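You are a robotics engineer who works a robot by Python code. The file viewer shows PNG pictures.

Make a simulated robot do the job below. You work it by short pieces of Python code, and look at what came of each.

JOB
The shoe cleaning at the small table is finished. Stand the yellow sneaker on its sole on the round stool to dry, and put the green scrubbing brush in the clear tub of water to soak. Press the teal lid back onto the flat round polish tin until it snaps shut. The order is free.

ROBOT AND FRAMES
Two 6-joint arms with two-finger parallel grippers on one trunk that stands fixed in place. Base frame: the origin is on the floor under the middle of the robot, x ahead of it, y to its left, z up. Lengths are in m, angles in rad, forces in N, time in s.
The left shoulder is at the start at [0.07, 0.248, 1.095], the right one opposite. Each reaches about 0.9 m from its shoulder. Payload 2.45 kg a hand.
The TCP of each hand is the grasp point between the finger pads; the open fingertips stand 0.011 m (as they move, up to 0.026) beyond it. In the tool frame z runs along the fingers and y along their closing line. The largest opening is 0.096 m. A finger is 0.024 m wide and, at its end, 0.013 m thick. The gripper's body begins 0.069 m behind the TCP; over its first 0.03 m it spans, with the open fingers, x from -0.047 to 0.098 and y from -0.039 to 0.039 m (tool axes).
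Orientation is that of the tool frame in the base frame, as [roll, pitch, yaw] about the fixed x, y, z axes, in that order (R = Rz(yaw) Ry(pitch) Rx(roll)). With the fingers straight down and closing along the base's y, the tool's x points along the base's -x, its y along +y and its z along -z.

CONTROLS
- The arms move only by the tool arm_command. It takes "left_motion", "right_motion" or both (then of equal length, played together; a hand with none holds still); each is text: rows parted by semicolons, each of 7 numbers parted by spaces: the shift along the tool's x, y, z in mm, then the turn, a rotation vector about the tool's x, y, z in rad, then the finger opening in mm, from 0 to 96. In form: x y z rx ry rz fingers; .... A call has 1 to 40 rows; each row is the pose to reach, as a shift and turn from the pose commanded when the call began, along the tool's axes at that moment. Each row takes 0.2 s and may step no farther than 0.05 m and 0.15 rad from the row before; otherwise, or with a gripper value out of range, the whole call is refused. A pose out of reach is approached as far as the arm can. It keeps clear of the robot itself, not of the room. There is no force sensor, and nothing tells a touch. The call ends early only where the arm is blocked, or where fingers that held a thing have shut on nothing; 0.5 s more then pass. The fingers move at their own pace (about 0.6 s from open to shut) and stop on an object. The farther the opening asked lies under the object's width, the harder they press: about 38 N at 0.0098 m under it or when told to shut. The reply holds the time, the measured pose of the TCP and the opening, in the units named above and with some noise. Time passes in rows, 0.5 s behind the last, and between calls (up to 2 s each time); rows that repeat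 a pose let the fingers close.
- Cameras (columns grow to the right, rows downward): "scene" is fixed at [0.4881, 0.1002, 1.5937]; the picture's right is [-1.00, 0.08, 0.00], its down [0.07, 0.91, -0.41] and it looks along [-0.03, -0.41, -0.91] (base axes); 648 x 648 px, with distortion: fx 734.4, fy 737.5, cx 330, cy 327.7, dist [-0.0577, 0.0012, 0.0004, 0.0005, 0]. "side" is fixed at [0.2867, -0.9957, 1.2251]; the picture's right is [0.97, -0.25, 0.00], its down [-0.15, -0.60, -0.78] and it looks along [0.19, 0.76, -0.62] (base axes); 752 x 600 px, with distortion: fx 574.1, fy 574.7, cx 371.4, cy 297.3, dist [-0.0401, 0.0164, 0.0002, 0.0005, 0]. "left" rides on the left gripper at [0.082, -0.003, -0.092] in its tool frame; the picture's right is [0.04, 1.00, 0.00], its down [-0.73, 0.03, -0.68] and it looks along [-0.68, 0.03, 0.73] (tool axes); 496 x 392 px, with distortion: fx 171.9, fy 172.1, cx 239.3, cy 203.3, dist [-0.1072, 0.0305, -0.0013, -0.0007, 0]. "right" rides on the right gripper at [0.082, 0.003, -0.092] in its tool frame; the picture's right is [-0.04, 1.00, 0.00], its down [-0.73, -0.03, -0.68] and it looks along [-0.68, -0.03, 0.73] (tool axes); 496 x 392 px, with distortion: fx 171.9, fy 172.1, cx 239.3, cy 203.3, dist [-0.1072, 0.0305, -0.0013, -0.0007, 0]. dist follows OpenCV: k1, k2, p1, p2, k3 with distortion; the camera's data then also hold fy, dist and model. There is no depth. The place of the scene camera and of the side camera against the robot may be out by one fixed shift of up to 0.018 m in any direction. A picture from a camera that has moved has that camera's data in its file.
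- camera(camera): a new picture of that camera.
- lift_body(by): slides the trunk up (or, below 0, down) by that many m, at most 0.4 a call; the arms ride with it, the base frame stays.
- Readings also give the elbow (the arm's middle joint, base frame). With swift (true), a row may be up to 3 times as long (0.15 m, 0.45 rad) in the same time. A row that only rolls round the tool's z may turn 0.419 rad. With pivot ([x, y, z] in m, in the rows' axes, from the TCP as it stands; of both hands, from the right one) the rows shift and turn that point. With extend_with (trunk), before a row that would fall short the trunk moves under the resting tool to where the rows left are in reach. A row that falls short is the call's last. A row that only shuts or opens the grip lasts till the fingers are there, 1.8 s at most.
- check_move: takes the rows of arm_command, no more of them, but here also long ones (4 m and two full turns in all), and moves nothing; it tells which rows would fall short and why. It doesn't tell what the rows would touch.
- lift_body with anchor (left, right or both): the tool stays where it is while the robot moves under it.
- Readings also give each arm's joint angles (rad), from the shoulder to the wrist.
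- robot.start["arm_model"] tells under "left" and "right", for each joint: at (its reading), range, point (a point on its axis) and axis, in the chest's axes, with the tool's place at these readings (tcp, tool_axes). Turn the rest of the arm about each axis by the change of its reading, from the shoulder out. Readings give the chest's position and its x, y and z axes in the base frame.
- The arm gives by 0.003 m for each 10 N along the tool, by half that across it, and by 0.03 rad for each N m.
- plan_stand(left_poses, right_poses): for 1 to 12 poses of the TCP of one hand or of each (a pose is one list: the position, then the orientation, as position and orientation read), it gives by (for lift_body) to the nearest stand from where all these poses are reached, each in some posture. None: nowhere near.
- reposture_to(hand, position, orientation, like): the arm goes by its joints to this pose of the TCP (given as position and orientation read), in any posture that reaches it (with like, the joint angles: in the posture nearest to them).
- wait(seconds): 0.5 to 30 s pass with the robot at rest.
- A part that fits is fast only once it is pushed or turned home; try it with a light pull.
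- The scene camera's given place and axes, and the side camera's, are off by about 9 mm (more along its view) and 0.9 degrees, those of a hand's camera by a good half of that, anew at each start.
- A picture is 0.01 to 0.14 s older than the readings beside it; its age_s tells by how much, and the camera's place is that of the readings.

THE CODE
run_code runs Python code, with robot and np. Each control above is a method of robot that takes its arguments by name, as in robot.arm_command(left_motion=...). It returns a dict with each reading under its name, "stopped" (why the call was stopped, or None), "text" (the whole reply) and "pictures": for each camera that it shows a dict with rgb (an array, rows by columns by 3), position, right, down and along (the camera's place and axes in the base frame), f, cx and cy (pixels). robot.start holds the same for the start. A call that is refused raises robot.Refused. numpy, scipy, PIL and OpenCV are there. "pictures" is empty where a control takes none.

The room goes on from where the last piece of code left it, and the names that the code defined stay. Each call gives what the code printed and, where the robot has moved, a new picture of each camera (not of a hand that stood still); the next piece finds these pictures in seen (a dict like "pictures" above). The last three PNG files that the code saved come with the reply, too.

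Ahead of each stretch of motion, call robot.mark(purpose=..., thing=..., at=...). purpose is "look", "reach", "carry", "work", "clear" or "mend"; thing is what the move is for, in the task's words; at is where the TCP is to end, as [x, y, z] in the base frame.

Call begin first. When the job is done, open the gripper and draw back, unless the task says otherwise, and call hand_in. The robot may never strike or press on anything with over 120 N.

Request:
begin()

```text
The code runs in /workdir/runs/start0.
clock: 0.0
left_position: [0.5619, 0.2465, 0.9025]
left_orientation: [-3.14, -0.001, -3.141]
left_width: 0.096
left_joint angles: [2.375, 0.002, 0.0, 1.752, 0.0, -0.62, 0.0]
left_elbow: [0.3536, 0.2476, 1.3451]
right_position: [0.3879, -0.4403, 0.9025]
right_orientation: [3.139, -0.002, 3.141]
right_width: 0.096
right_joint angles: [2.871, 1.089, 0.0, 2.211, -1.344, -1.068, 0.649]
right_elbow: [0.146, -0.5829, 1.2542]
trunk travel left (down, up): [-0.58, 0.26]
chest position: [0.0034, -0.0017, 1.0953]
chest axes: [[1.0, 0.0, -0.0033], [0.0, 1.0, 0.0013], [0.0033, -0.0013, 1.0]]
at 0 s; pictures: scene, right, left, side
```

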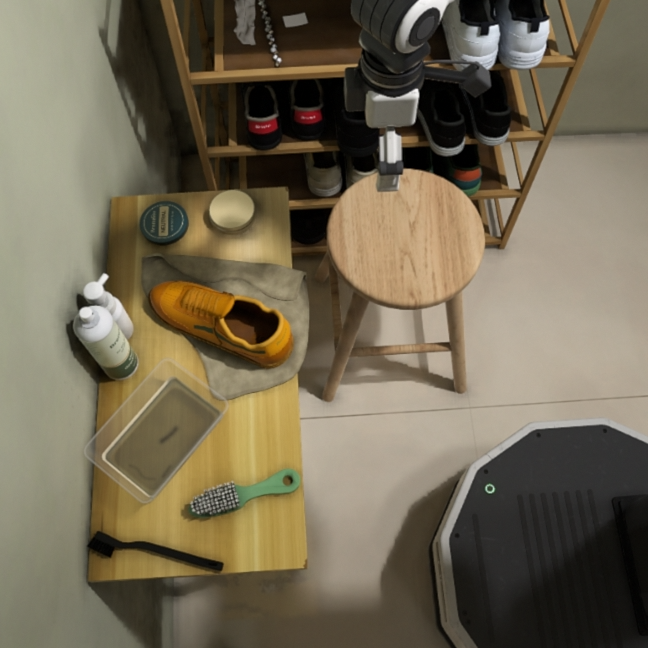

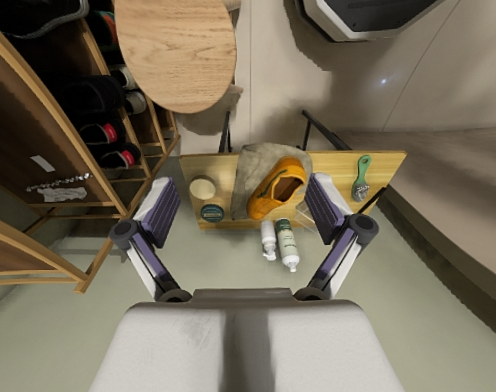

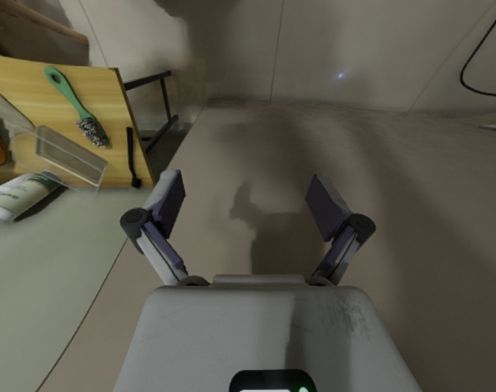

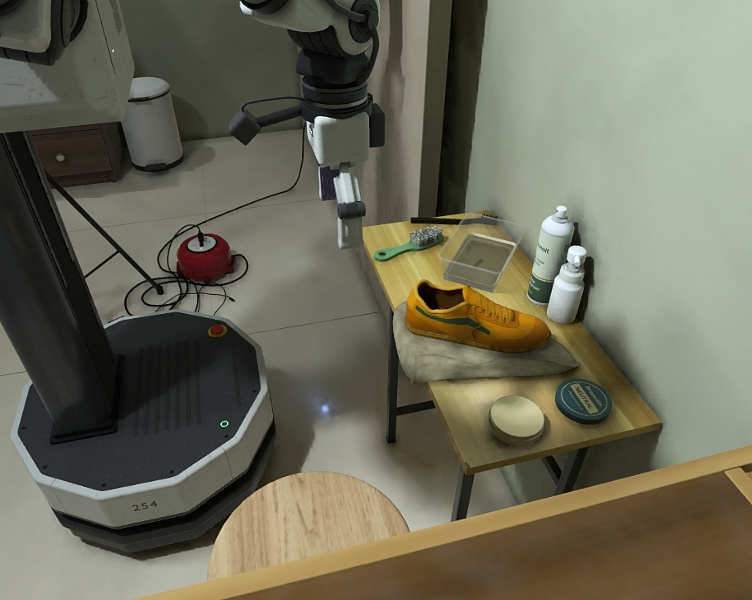

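```python
import cv2, pickle
from PIL import Image
S=robot.start
print(S.keys())
print(S['text'])
for k,p in S['pictures'].items():
    print(k,{a:b for a,b in p.items() if a!='rgb'})
print(S['arm_model'])
def crop(p,box,name,scale=4):
    im=Image.fromarray(np.asarray(p['rgb']).astype(np.uint8)).crop(box)
    im=im.resize((im.width*scale,im.height*scale),Image.BICUBIC); im.save(name)
P0=S['pictures']
crop(P0['scene'],(60,160,330,400),'a.png',4)
crop(P0['scene'],(60,350,330,600),'b.png',4)
crop(P0['side'],(350,190,680,490),'c.png',4)
```

```text
dict_keys(['stopped', 'text', 'clock', 'left_position', 'left_orientation', 'left_width', 'left_joint angles', 'left_elbow', 'right_position', 'right_orientation', 'right_width', 'right_joint angles', 'right_elbow', 'trunk travel left (down, up)', 'chest position', 'chest axes', 'pictures', 'arm_model'])
clock: 0.0
left_position: [0.5619, 0.2465, 0.9025]
left_orientation: [-3.14, -0.001, -3.141]
left_width: 0.096
left_joint angles: [2.375, 0.002, 0.0, 1.752, 0.0, -0.62, 0.0]
left_elbow: [0.3536, 0.2476, 1.3451]
right_position: [0.3879, -0.4403, 0.9025]
right_orientation: [3.139, -0.002, 3.141]
right_width: 0.096
right_joint angles: [2.871, 1.089, 0.0, 2.211, -1.344, -1.068, 0.649]
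right_elbow: [0.146, -0.5829, 1.2542]
trunk travel left (down, up): [-0.58, 0.26]
chest position: [0.0034, -0.0017, 1.0953]
chest axes: [[1.0, 0.0, -0.0033], [0.0, 1.0, 0.0013], [0.0033, -0.0013, 1.0]]
scene {'position': array([0.4881, 0.1002, 1.5937]), 'right': array([-0.9966,  0.0818,  0.    ]), 'down': array([ 0.0746,  0.9094, -0.4092]), 'along': array([-0.0335, -0.4079, -0.9124]), 'f': 734.4, 'cx': 330.0, 'cy': 327.7, 'fy': 737.5, 'dist': array([-0.0577,  0.0012,  0.0004,  0.0005,  0.    ]), 'model': 'radial', 'age_s': 0.124}
right {'position': array([ 0.3067, -0.4368,  0.9954]), 'right': array([3.950e-02, 9.992e-01, 4.000e-04]), 'down': array([ 0.734 , -0.0292,  0.6786]), 'along': array([ 0.6781, -0.0265, -0.7345]), 'f': 171.9, 'cx': 239.3, 'cy': 203.3, 'fy': 172.1, 'dist': array([-0.1072,  0.0305, -0.0013, -0.0007,  0.    ]), 'model': 'radial', 'age_s': 0.023}
left {'position': array([0.481 , 0.2449, 0.9934]), 'right': array([-0.0401,  0.9992,  0.0015]), 'down': array([0.7342, 0.0285, 0.6783]), 'along': array([ 0.6777,  0.0282, -0.7348]), 'f': 171.9, 'cx': 239.3, 'cy': 203.3, 'fy': 172.1, 'dist': array([-0.1072,  0.0305, -0.0013, -0.0007,  0.    ]), 'model': 'radial', 'age_s': 0.041}
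side {'position': array([ 0.2867, -0.9957,  1.2251]), 'right': array([ 0.9692, -0.2461,  0.    ]), 'down': array([-0.1528, -0.6016, -0.784 ]), 'along': array([ 0.193 ,  0.7599, -0.6207]), 'f': 574.1, 'cx': 371.4, 'cy': 297.3, 'fy': 574.7, 'dist': array([-0.0401,  0.0164,  0.0002,  0.0005,  0.    ]), 'model': 'radial', 'age_s': 0.074}
{'left': {'at': [2.37469, 0.00122, 0.0, 1.75179, -0.00035, -0.62012, -0.00052], 'range': [[-1.15192, 2.96706], [-0.40143, 2.56563], [0.0, 0.0], [0.03491, 2.51327], [-2.86234, 2.86234], [-2.00713, 2.00713], [-3.00197, 3.00197]], 'point': [[0.0664, 0.1774, 0.0002], [0.0664, 0.2497, 0.0001], [0.1444, 0.2499, 0.0816], [0.3487, 0.2505, 0.2501], [0.4321, 0.2504, 0.1876], [0.5561, 0.2501, 0.0161], [0.5565, 0.25, -0.0389]], 'axis': [[0.0, -1.0, 0.0013], [-0.7223, 0.0009, 0.6916], [0.0, 0.0, 0.0], [-0.0008, 1.0, -0.0022], [-0.586, 0.0013, 0.8103], [0.0005, -1.0, 0.0019], [-0.0061, 0.0019, 1.0]], 'slides': [False, False, False, False, False, False, False], 'tcp': [0.5574, 0.2497, -0.1905], 'tool_axes': [[-1.0, 0.0, -0.0061], [0.0, 1.0, -0.0019], [0.0061, -0.0019, -1.0]]}, 'right': {'at': [2.87124, 1.08891, 0.0, 2.21203, -1.34443, -1.06727, 0.64979], 'range': [[-1.15192, 2.96706], [-0.40143, 2.56563], [0.0, 0.0], [0.03491, 2.51327], [-2.86234, 2.86234], [-2.00713, 2.00713], [-3.00197, 3.00197]], 'point': [[0.0664, -0.1744, 0.0007], [0.0664, -0.2468, 0.0008], [0.0802, -0.3466, 0.0513], [0.1422, -0.5795, 0.1611], [0.2328, -0.5488, 0.1195], [0.3809, -0.4368, 0.018], [0.3812, -0.4368, -0.037]], 'axis': [[0.0, -1.0, 0.0013], [0.9646, -0.0004, -0.2639], [0.0, 0.0, 0.0], [0.2338, 0.4646, 0.8541], [0.6998, 0.5295, -0.4796], [0.6053, -0.796, 0.0044], [0.0053, -0.0015, -1.0]], 'slides': [False, False, False, False, False, False, False], 'tcp': [0.382, -0.4371, -0.1886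], 'tool_axes': [[-1.0, -0.0003, -0.0053], [-0.0003, 1.0, -0.0015], [0.0053, -0.0015, -1.0]]}}
at 0 s; pictures: a.png, b.png, c.png
```

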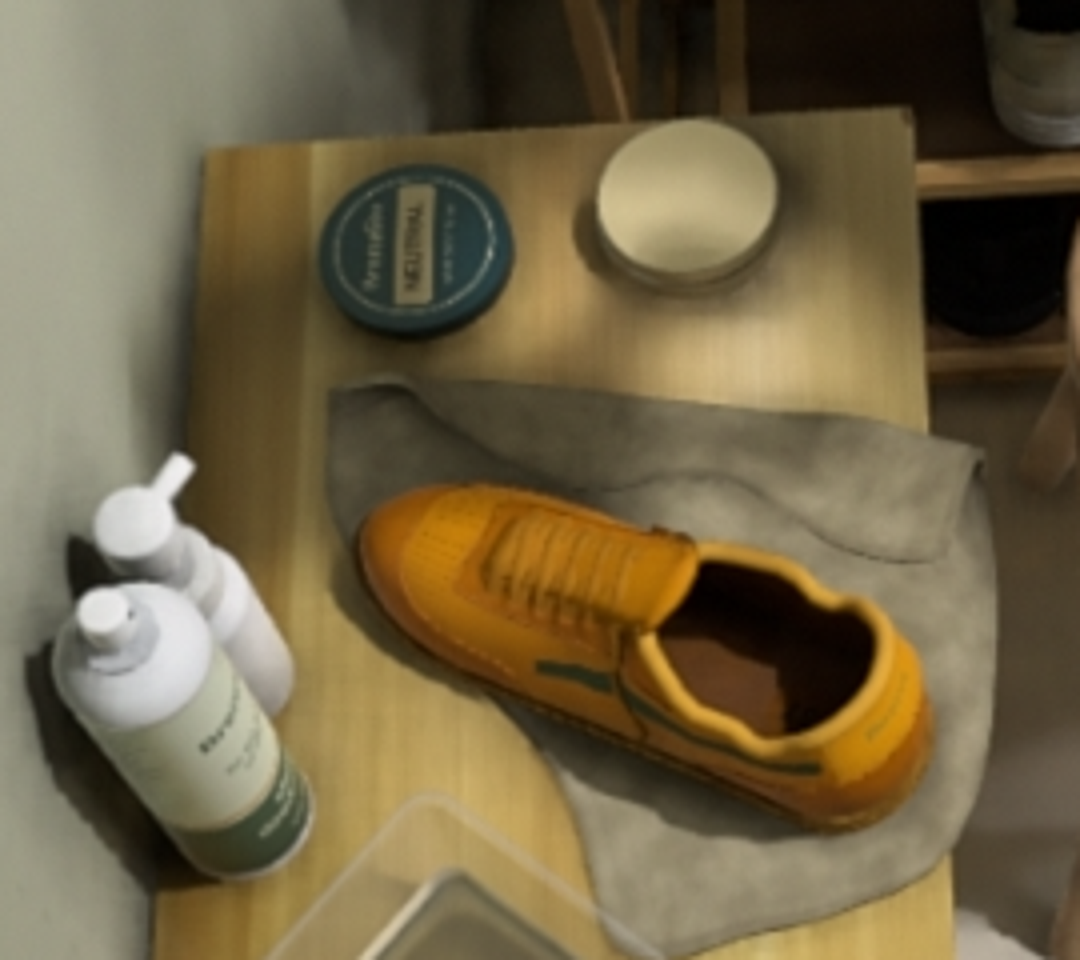

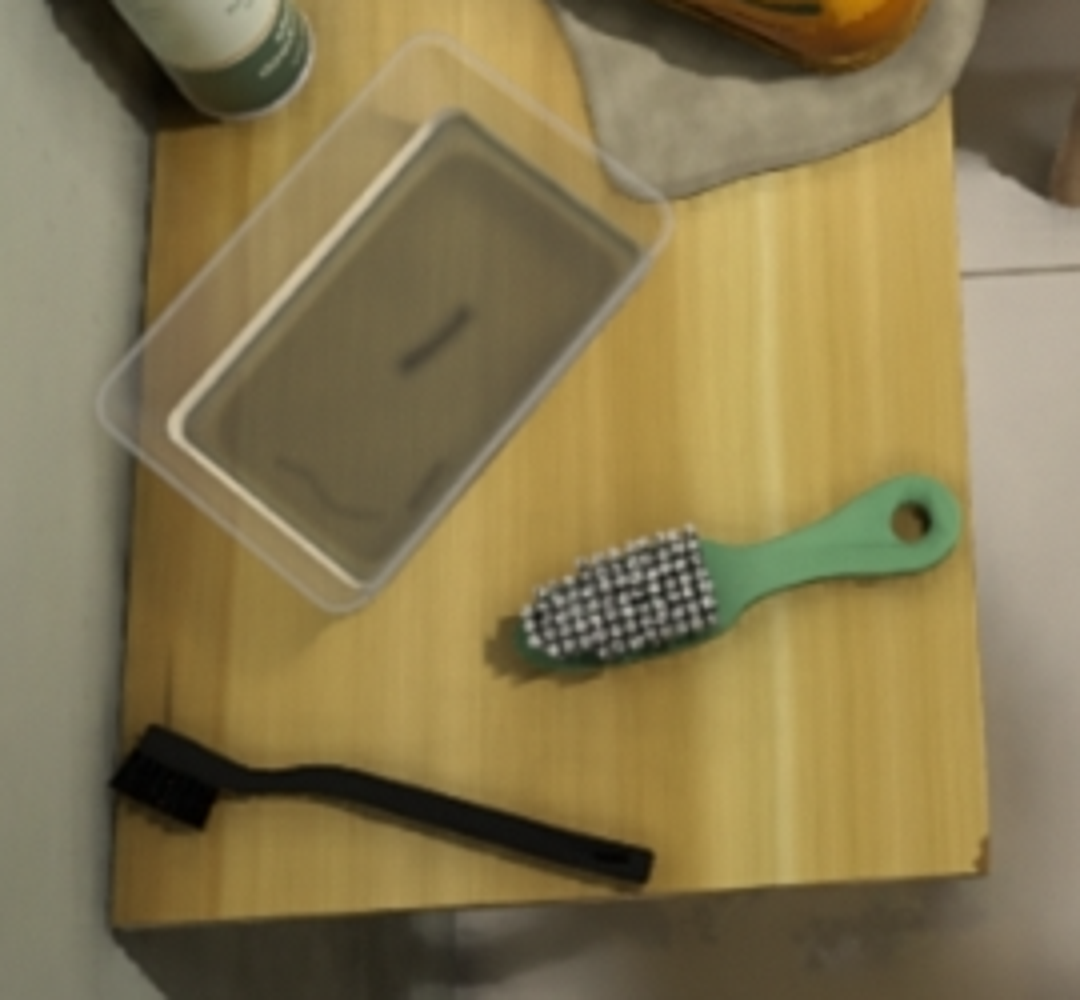

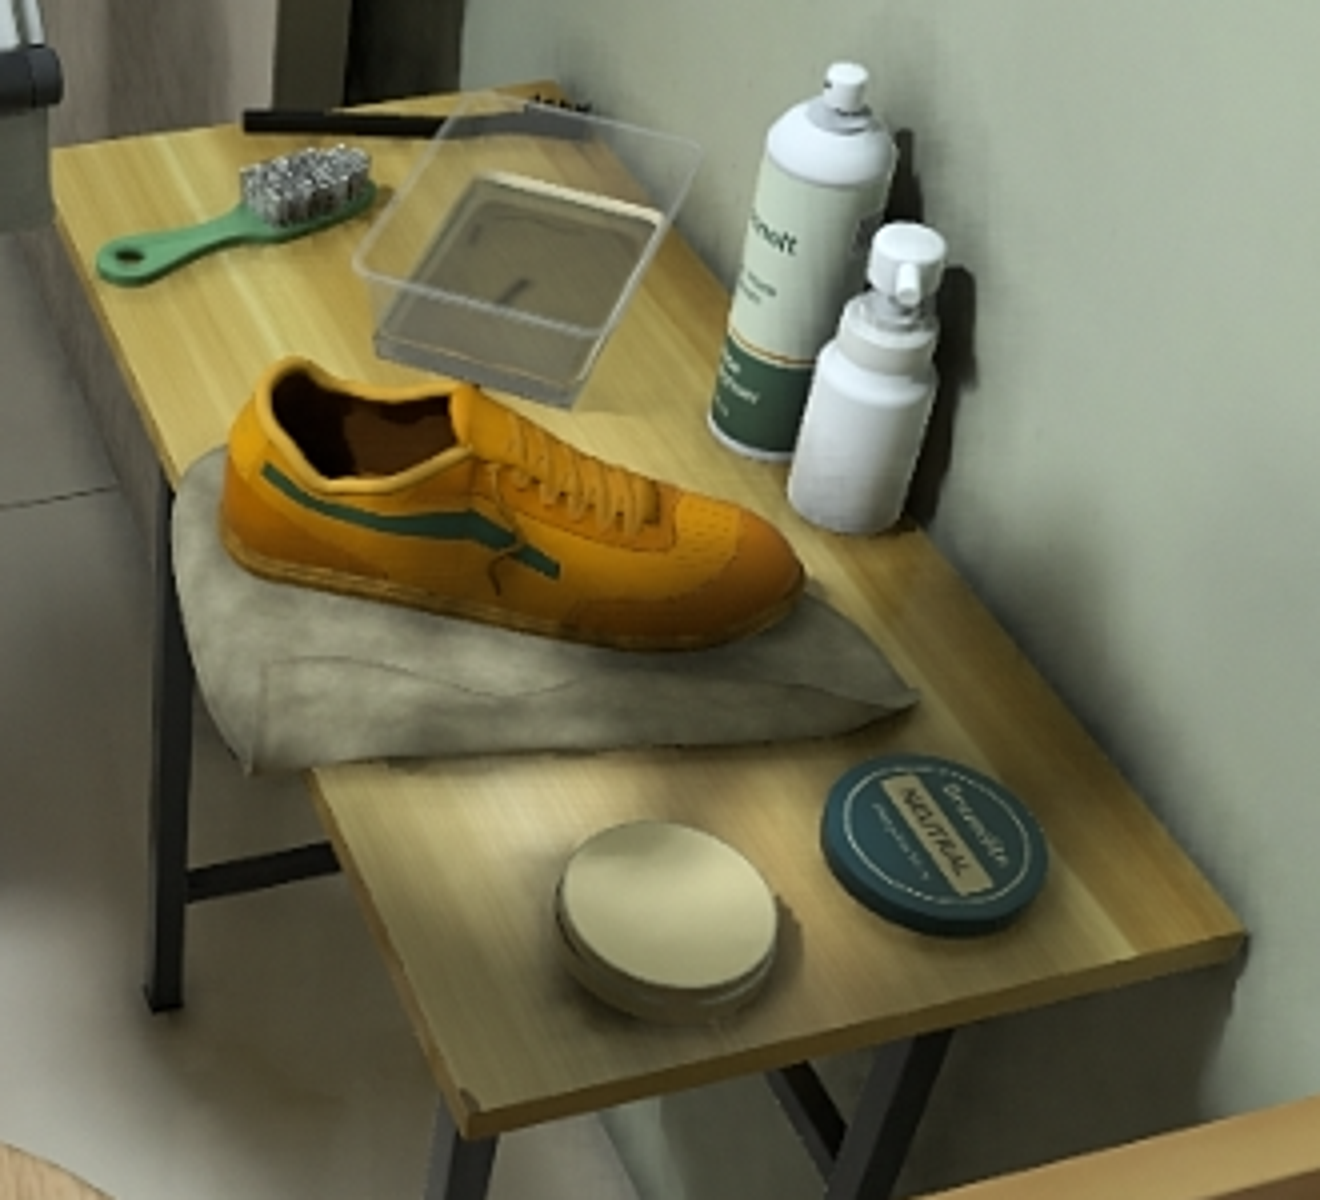

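```python
from scipy.spatial.transform import Rotation as Rot
from scipy.optimize import least_squares
def K(p): return np.array([[p['f'],0,p['cx']],[0,p['fy'],p['cy']],[0,0,1.]])
def Rm(p): return np.array([p['right'],p['down'],p['along']])
def ray(p,uv):
    n=cv2.undistortPointsIter(np.array([[uv]],float),K(p),np.array(p['dist'],float),None,None,(3,100,1e-9))[0,0]
    d=Rm(p).T@np.array([n[0],n[1],1.]); return np.array(p['position'],float),d/np.linalg.norm(d)
def proj(p,X):
    X=np.atleast_2d(X); c=(X-p['position'])@Rm(p).T
    return cv2.projectPoints(c,np.zeros(3),np.zeros(3),K(p),np.array(p['dist'],float))[0][:,0]
def onz(p,uv,z):
    o,d=ray(p,uv); return o+d*(z-o[2])/d[2]
def tri(obs):
    A=np.zeros((3,3));b=np.zeros(3);rs=[]
    for p,uv in obs:
        o,d=ray(p,uv);M=np.eye(3)-np.outer(d,d);A+=M;b+=M@o;rs.append((o,M))
    X=np.linalg.solve(A,b); return X,[round(float(np.linalg.norm(M@(X-o))),4) for o,M in rs]
np.set_printoptions(precision=4,suppress=True)
a=lambda x,y:(60+x/4-.5,160+y/4-.5); b=lambda x,y:(60+x/4-.5,350+y/4-.5); c=lambda x,y:(350+x/4-.5,190+y/4-.5)
pts={'tc1':(a(912,108),c(470,1113)),'tc2':(a(206,150),c(1247,932)),'tc3':(b(988,873),c(48,150)),'tc4':(b(113,927),c(555,80)),
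'lid':(a(414,245),c(937,835)),'tin':(a(687,196),c(668,905)),'hole':(b(911,520),c(128,256)),'spray':(a(104,612),c(847,72)),'pump':(a(135,520),c(908,243)),
'tub1':(b(428,33),c(603,335)),'tub2':(b(672,215),c(355,263)),'tub3':(b(343,610),c(470,95)),'tub4':(b(100,408),c(705,145))}
for k,(u,v) in pts.items(): print(k,*tri([(P0['scene'],u),(P0['side'],v)]))
crop(P0['right'],(170,130,420,280),'a.png',5)
crop(P0['left'],(0,40,200,230),'b.png',5)
crop(P0['scene'],(300,0,520,330),'c.png',4)
```

```text
tc1 [ 0.5061 -0.6009  0.6015] [0.0064, 0.0064]
tc2 [ 0.7906 -0.6036  0.6057] [0.0053, 0.0053]
tc3 [ 0.5133 -0.007   0.6061] [0.0035, 0.0035]
tc4 [ 0.7936 -0.0108  0.6099] [0.0017, 0.0017]
lid [ 0.7035 -0.5442  0.6153] [0.0053, 0.0053]
tin [ 0.5952 -0.5533  0.6211] [0.0053, 0.0053]
hole [ 0.528  -0.1213  0.6131] [0.0005, 0.0005]
spray [ 0.7607 -0.3098  0.7823] [0.0042, 0.0042]
pump [ 0.7667 -0.3648  0.7377] [0.0039, 0.0039]
tub1 [ 0.6849 -0.2927  0.6586] [0.0035, 0.0035]
tub2 [ 0.6016 -0.2193  0.6609] [0.0026, 0.0026]
tub3 [ 0.707  -0.0959  0.6611] [0.0002, 0.0002]
tub4 [ 0.7915 -0.1688  0.662 ] [0.0043, 0.0043]
at 0 s; pictures: a.png, b.png, c.png
```

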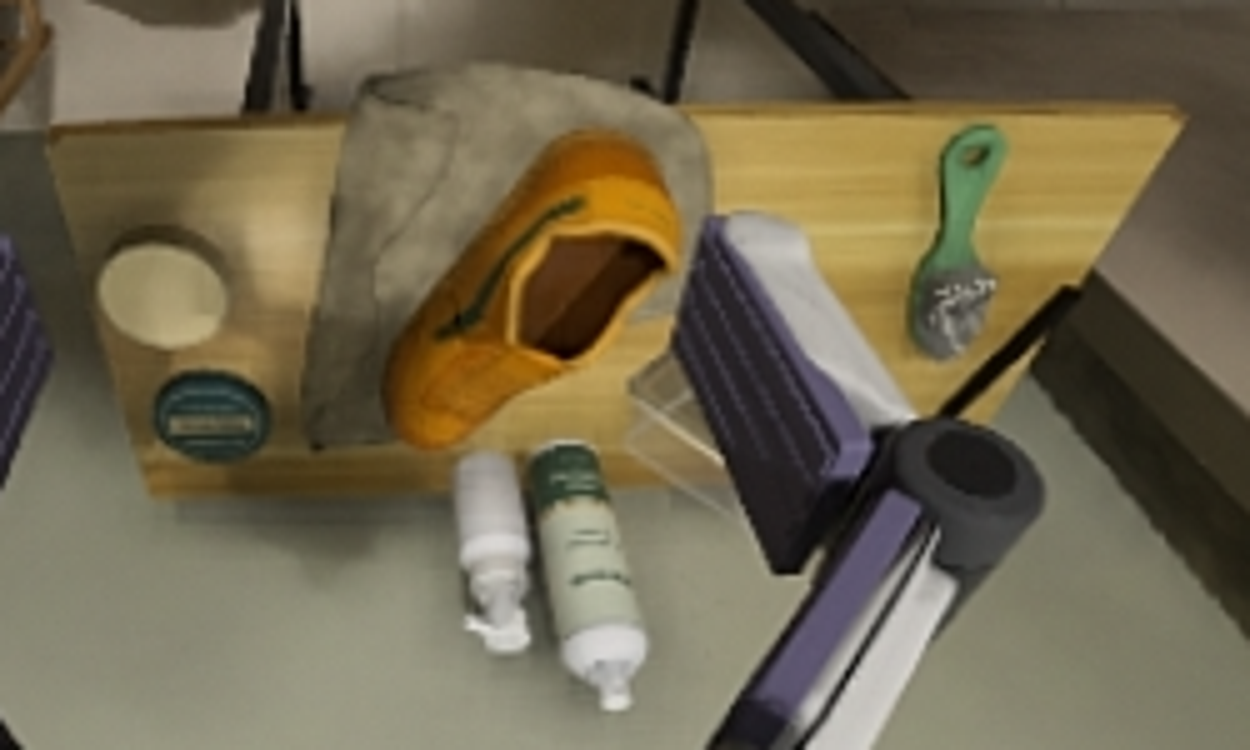

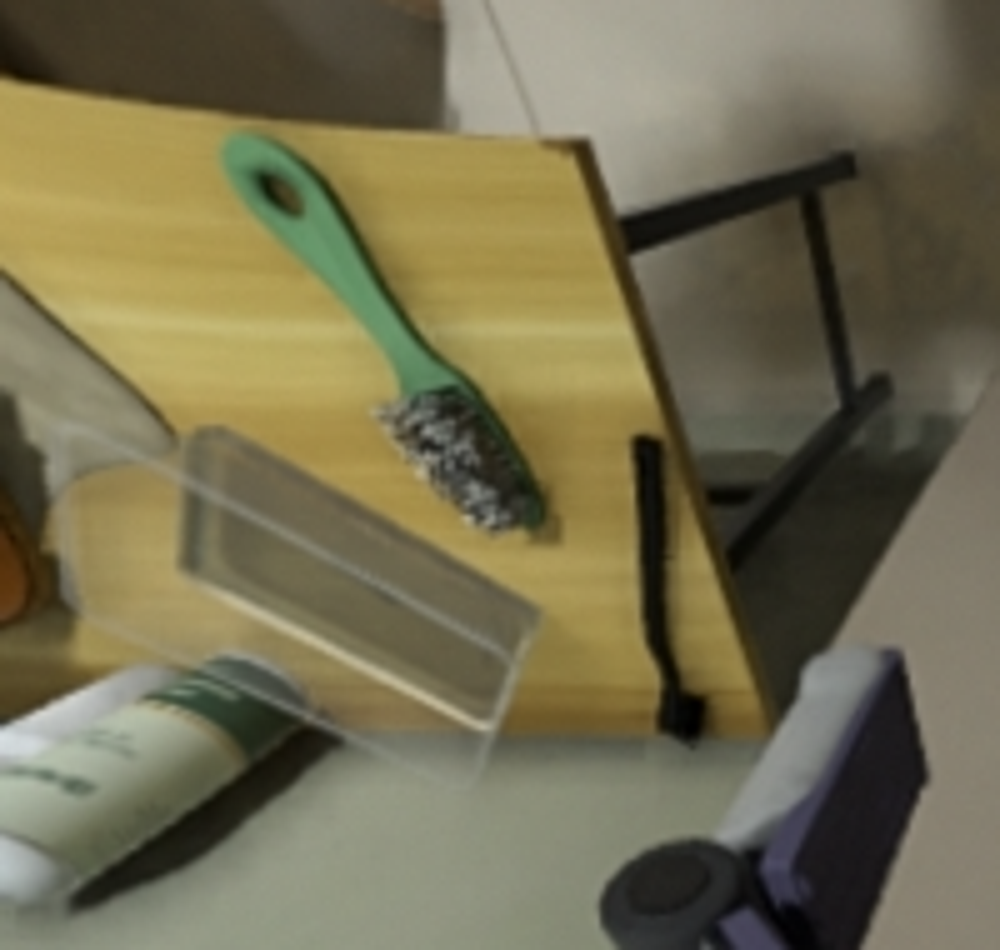

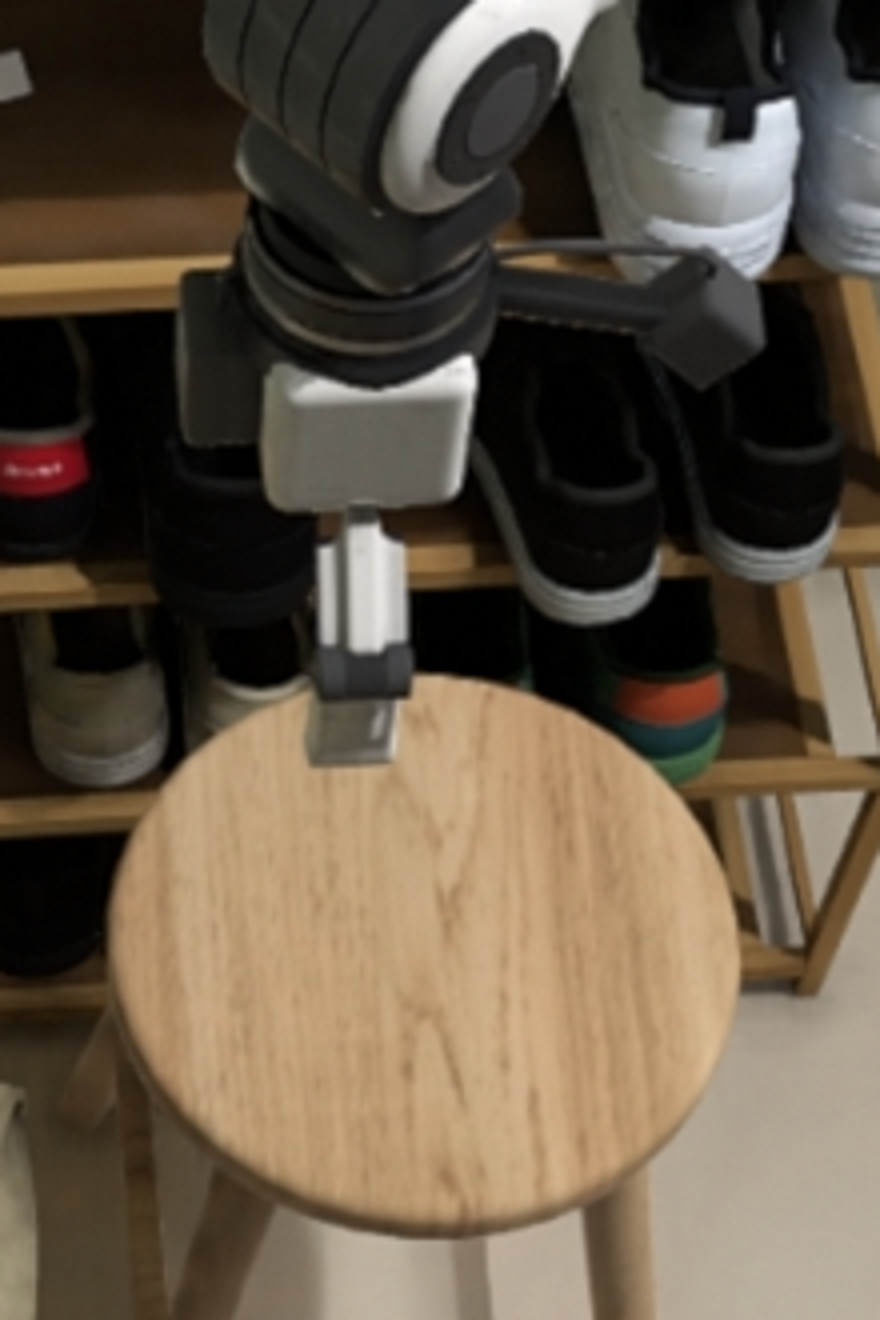

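```python
def avgpic(cam,n=6):
    ps=[robot.camera(camera=cam)['pictures'][cam] for i in range(n)]
    p=dict(ps[-1]); p['rgb']=np.mean([q['rgb'].astype(float) for q in ps],0).round().astype(np.uint8)
    for k in ['position','right','down','along']: p[k]=np.mean([q[k] for q in ps],0)
    return p
r=robot.camera(camera='right'); print(r['text'])
A0={k:avgpic(k) for k in ['scene','side','right','left']}
print({k:(p['position'],p['along']) for k,p in A0.items()})
crop(A0['side'],(290,140,400,260),'a.png',8)
crop(A0['right'],(0,0,496,392),'b.png',3)
crop(A0['side'],(470,360,680,490),'c.png',6)
```

```text
taken
{'scene': (array([0.4881, 0.1002, 1.5937]), array([-0.0335, -0.4079, -0.9124])), 'side': (array([ 0.2867, -0.9957,  1.2251]), array([ 0.193 ,  0.7599, -0.6207])), 'right': (array([ 0.3067, -0.4368,  0.9954]), array([ 0.6781, -0.0265, -0.7345])), 'left': (array([0.481 , 0.2449, 0.9934]), array([ 0.6777,  0.0282, -0.7348]))}
at 0 s; pictures: a.png, b.png, c.png
```

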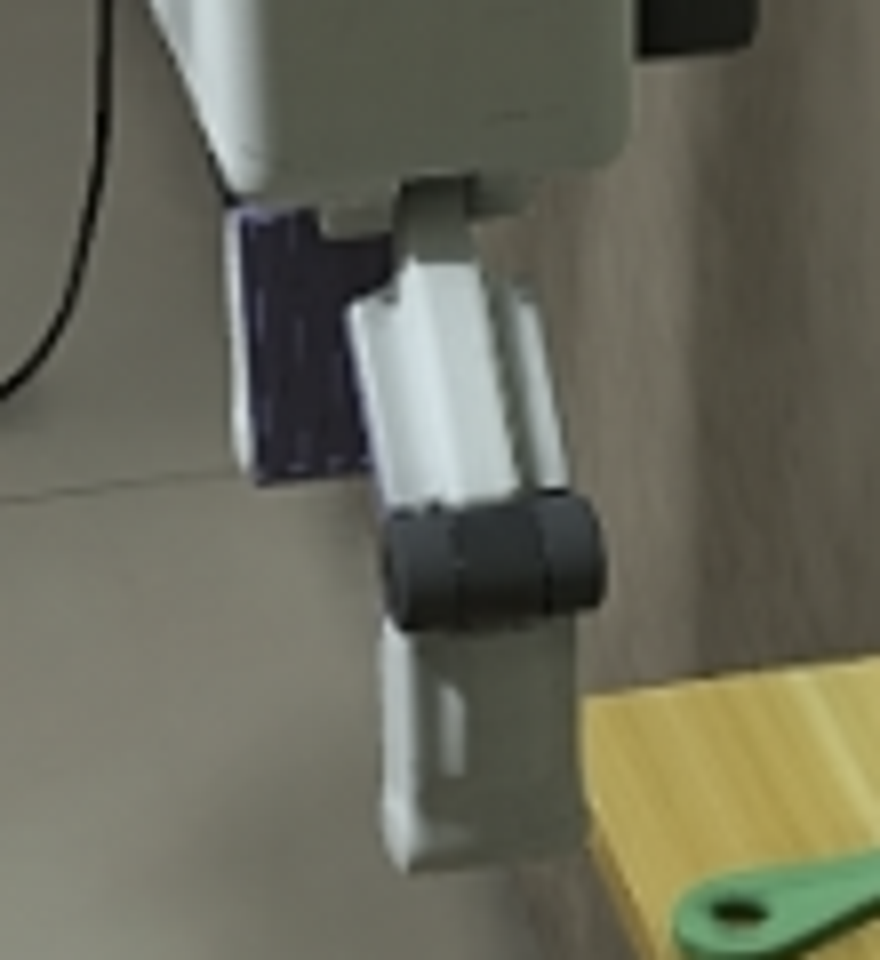

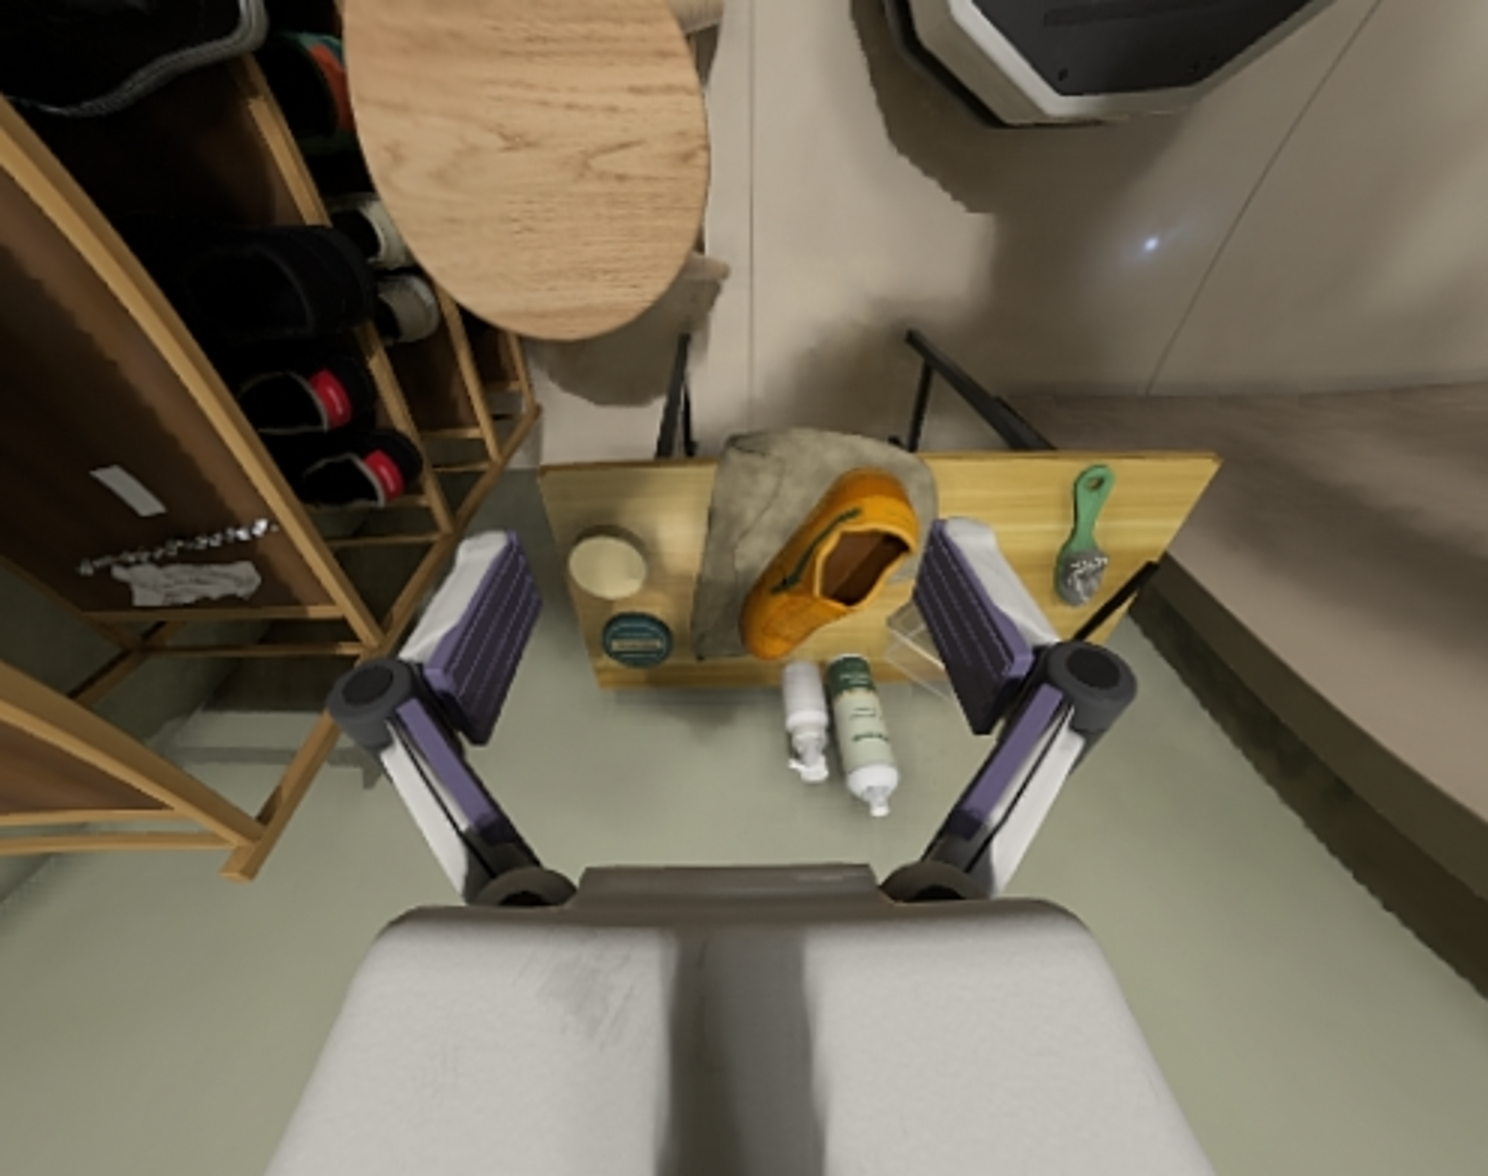

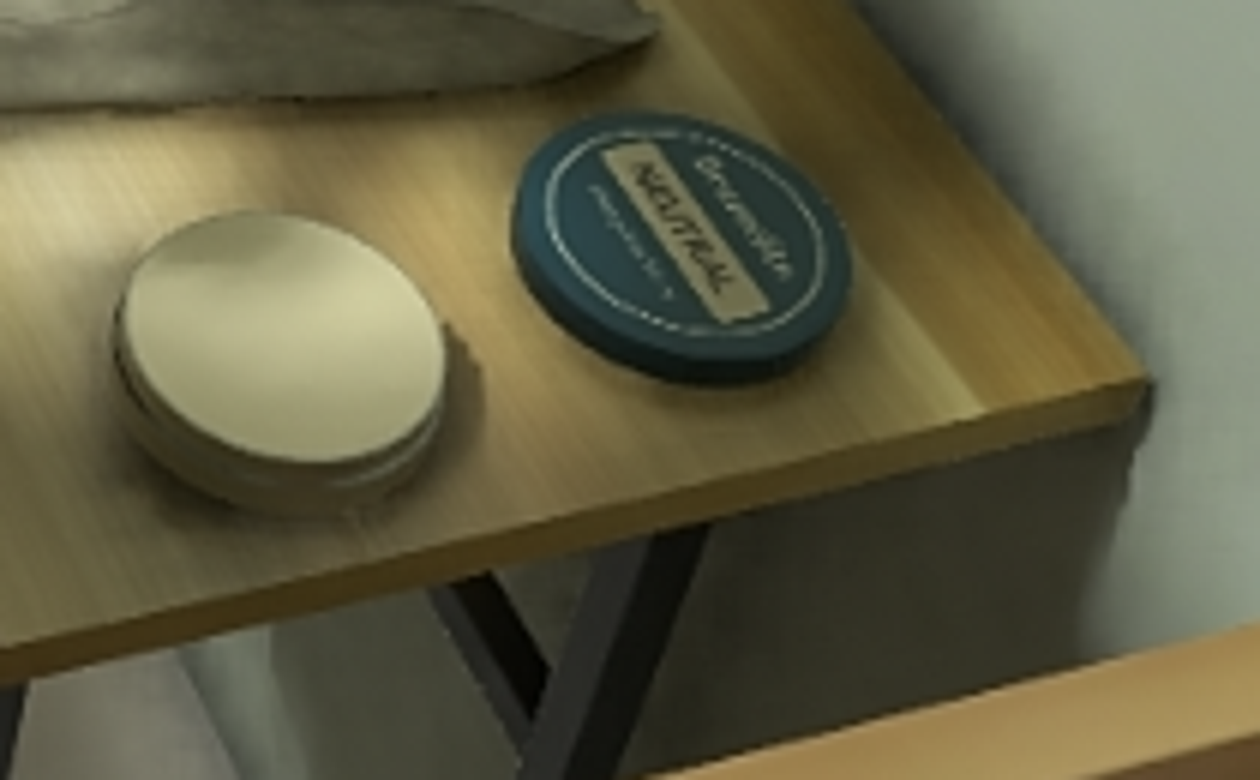

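```python
def corr(p,d):
    q=dict(p); R=Rm(p); q['position']=np.array(p['position'])+R.T@d[:3]
    R2=Rot.from_rotvec(d[3:]).as_matrix()@R
    u,s,vt=np.linalg.svd(R2);R2=u@vt
    q['right'],q['down'],q['along']=R2; return q
def pose(rd,h): return np.array(rd[h+'_position'],float),Rot.from_euler('xyz',rd[h+'_orientation']).as_matrix()
mk=lambda x0,y0,s:(lambda x,y:(x0+x/s-.5,y0+y/s-.5))
ra=mk(170,130,5); lb=mk(0,40,5); rf=mk(0,0,3); sf=mk(290,140,8); cf=mk(300,0,4)
OBS=[] # (cam,pic,name,uv,sigma)
for k,(u,v) in pts.items():
    s=1.2 if k.startswith('tub') or k in('spray','pump') else .6
    OBS+= [('scene',P0['scene'],k,u,s),('side',P0['side'],k,v,s)]
for k,u in {'tc1':ra(50,140),'tc2':ra(152,498),'tc3':ra(1187,116),'lid':ra(211,422),'tin':ra(162,295),'hole':ra(975,154),'spray':ra(617,702),'pump':ra(508,640)}.items(): OBS.append(('right',P0['right'],k,u,.7))
for k,u in {'tc3':lb(574,150),'tc4':lb(765,740),'hole':lb(278,192)}.items(): OBS.append(('left',P0['left'],k,u,.8))
TP={'f1':[.011,-.048,.011],'f2':[-.011,-.048,.011],'f3':[.011,.048,.011],'f4':[-.011,.048,.011]}
TOBS=[] # (cam,pic,toolpose,point,uv,sigma)
pr=pose(S,'right')
for k,u in {'f1':rf(514,532),'f2':rf(542,600),'f3':rf(937,520),'f4':rf(912,590)}.items():
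    print(k,proj(P0['right'],pr[0]+pr[1]@TP[k]),u); TOBS.append(('right',P0['right'],pr,TP[k],u,1.5))
for cam,X,u in [('side',[.011,.048,.011],sf(256,485)),('side',[0,-.058,.011],sf(495,866)),('scene',[0,.058,.011],cf(353,764))]:
    print(cam,proj(P0[cam],pr[0]+pr[1]@X),u); TOBS.append((cam,P0[cam],pr,X,u,1.8))
CAMS=['scene','side','right','left']
def BA(verbose=True):
    global D,W
    names=sorted({o[2] for o in OBS})
    X0=[tri([(o[1],o[3]) for o in OBS if o[2]==n])[0] for n in names]
    def un(x): return {c:x[6*i:6*i+6] for i,c in enumerate(CAMS)},{n:x[24+3*i:27+3*i] for i,n in enumerate(names)}
    def res(x):
        D,W=un(x); r=[]; cache={}
        def cp(c,p):
            if id(p) not in cache: cache[id(p)]=corr(p,D[c])
            return cache[id(p)]
        for c_,p,n,u,s in OBS: r+=list((proj(cp(c_,p),W[n])[0]-u)/s)
        for c_,p,T,X,u,s in TOBS: r+=list((proj(cp(c_,p),T[0]+T[1]@X)[0]-u)/s)
        for c_ in CAMS:
            f=c_ in('scene','side'); r+=list(D[c_][:3]/(.011 if f else .003))+list(D[c_][3:]/(.01 if f else .0055))
        z=[W[k][2] for k in('tc1','tc2','tc3','tc4')]; r+=list((z-np.mean(z))/.0005)
        return np.array(r)
    s=least_squares(res,np.r_[np.zeros(24),np.ravel(X0)],x_scale=.01,loss='soft_l1')
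    D,W=un(s.x); sd=np.sqrt(np.diag(np.linalg.inv(s.jac.T@s.jac))); DS,WS=un(sd)
    if verbose:
        print('cost',s.cost)
        for c_ in CAMS: print(c_,D[c_],DS[c_])
        for n in names: print(n,W[n],WS[n])
        for i,o in enumerate(OBS):
            e=s.fun[2*i:2*i+2]*o[4]
            if np.linalg.norm(e)>1.0: print('  big',o[0],o[2],e)
        print('tool',s.fun[2*len(OBS):2*len(OBS)+2*len(TOBS)])
BA()
```

```text
f1 [[173.5889 179.5132]] (170.83333333333334, 176.83333333333334)
f2 [[181.3393 201.4972]] (180.16666666666666, 199.5)
f3 [[304.2939 175.4558]] (311.8333333333333, 172.83333333333334)
f4 [[298.5761 198.264 ]] (303.5, 196.16666666666666)
side [[320.1491 200.3635]] (321.5, 200.125)
side [[348.2572 246.9058]] (351.375, 247.75)
scene [[382.6319 188.6105]] (387.75, 190.5)
cost 15.383480884729106
scene [ 0.0006 -0.0022 -0.0096  0.0041  0.0058  0.0106] [0.0056 0.0055 0.0061 0.0052 0.0056 0.0046]
side [-0.005  -0.0063 -0.0003  0.0103 -0.0037 -0.0053] [0.0037 0.0029 0.0058 0.0037 0.0047 0.0041]
right [-0.0015  0.0011  0.0067 -0.0001 -0.0004  0.0004] [0.0009 0.0008 0.0016 0.0039 0.0041 0.0037]
left [-0.0022  0.003   0.0007  0.0017 -0.0002  0.0094] [0.0038 0.0038 0.0025 0.0052 0.0049 0.0086]
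hole [ 0.5304 -0.1184  0.6046] [0.0024 0.0026 0.003 ]
lid [ 0.7105 -0.5428  0.6072] [0.003  0.0024 0.0031]
pump [ 0.7737 -0.3618  0.7311] [0.0033 0.0023 0.0027]
spray [ 0.7673 -0.3067  0.7759] [0.0032 0.0023 0.0025]
tc1 [ 0.5103 -0.6006  0.5961] [0.002  0.0024 0.0031]
tc2 [ 0.8001 -0.6024  0.596 ] [0.0037 0.0028 0.0031]
tc3 [ 0.5131 -0.0019  0.5961] [0.0024 0.0032 0.0031]
tc4 [ 0.8013 -0.0031  0.5961] [0.004  0.0034 0.0031]
tin [ 0.6001 -0.5525  0.6149] [0.0023 0.0022 0.003 ]
tub1 [ 0.6903 -0.2898  0.6507] [0.003  0.0025 0.0034]
tub2 [ 0.6053 -0.2166  0.6535] [0.0026 0.0025 0.0034]
tub3 [ 0.7136 -0.0911  0.6506] [0.0037 0.0031 0.0039]
tub4 [ 0.7983 -0.1635  0.6513] [0.0039 0.003  0.0038]
  big side tc3 [-2.3273  0.1668]
  big scene hole [1.0047 0.0418]
  big side tub3 [ 1.6865 -0.2061]
  big right tc1 [-0.9008 -0.5835]
tool [ 0.7785 -0.1149  0.0649  0.3539 -1.3136 -0.2694 -0.1456  0.328   0.0849
 -0.1428 -0.4133 -0.3762 -0.2617 -0.5507]
at 0 s; pictures: none, as the robot has not moved
```

```python
TOBS=[(o[0],o[1],o[2],o[3],o[4],3.0 if o[0]=='right' else o[5]) for o in TOBS]
OBS=[o for o in OBS if not(o[0]=='side' and o[2]=='tc3')]
BA()
C={k:corr(A0[k],D[k]) for k in CAMS}
crop(A0['side'],(365,205,535,300),'a.png',8)
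crop(A0['side'],(395,265,565,365),'b.png',8)
crop(A0['scene'],(140,270,305,380),'c.png',8)
```

```text
cost 10.480623173739476
scene [-0.     -0.0034 -0.0121  0.0054  0.0047  0.0102] [0.0057 0.0056 0.0062 0.0054 0.0057 0.0047]
side [-0.0064 -0.0053  0.001   0.0084 -0.0055 -0.0062] [0.0038 0.0029 0.0059 0.0039 0.0049 0.0046]
right [-0.0012  0.0011  0.0049 -0.0001 -0.0001 -0.0001] [0.0014 0.0012 0.0023 0.004  0.0042 0.0038]
left [-0.0015  0.003   0.0002  0.0019 -0.0006  0.0097] [0.0033 0.0039 0.0025 0.0053 0.0049 0.0086]
hole [ 0.5304 -0.1176  0.6052] [0.0024 0.0026 0.003 ]
lid [ 0.7101 -0.5426  0.6077] [0.003  0.0025 0.0031]
pump [ 0.7738 -0.3616  0.7316] [0.0033 0.0024 0.0028]
spray [ 0.7675 -0.3065  0.7765] [0.0032 0.0024 0.0026]
tc1 [ 0.5099 -0.6001  0.5966] [0.002  0.0025 0.0031]
tc2 [ 0.7996 -0.6022  0.5965] [0.0037 0.003  0.0031]
tc3 [ 0.5125 -0.0008  0.5965] [0.0025 0.0032 0.0031]
tc4 [ 0.8019 -0.0024  0.5966] [0.004  0.0033 0.0032]
tin [ 0.5996 -0.5522  0.6155] [0.0024 0.0023 0.003 ]
tub1 [ 0.6904 -0.2895  0.6511] [0.003  0.0025 0.0034]
tub2 [ 0.6054 -0.2162  0.6539] [0.0026 0.0025 0.0034]
tub3 [ 0.7139 -0.0905  0.6512] [0.0036 0.0031 0.0039]
tub4 [ 0.7987 -0.1631  0.6518] [0.004  0.003  0.0039]
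  big side tub3 [ 1.3796 -0.1894]
  big side tub4 [-1.1496  0.2288]
tool [ 0.5786  0.0525  0.1727  0.1761 -1.1171 -0.0306 -0.4524  0.157   0.0601
 -0.0833 -0.308  -0.3572 -0.5248 -0.3157]
at 0 s; pictures: a.png, b.png, c.png
```

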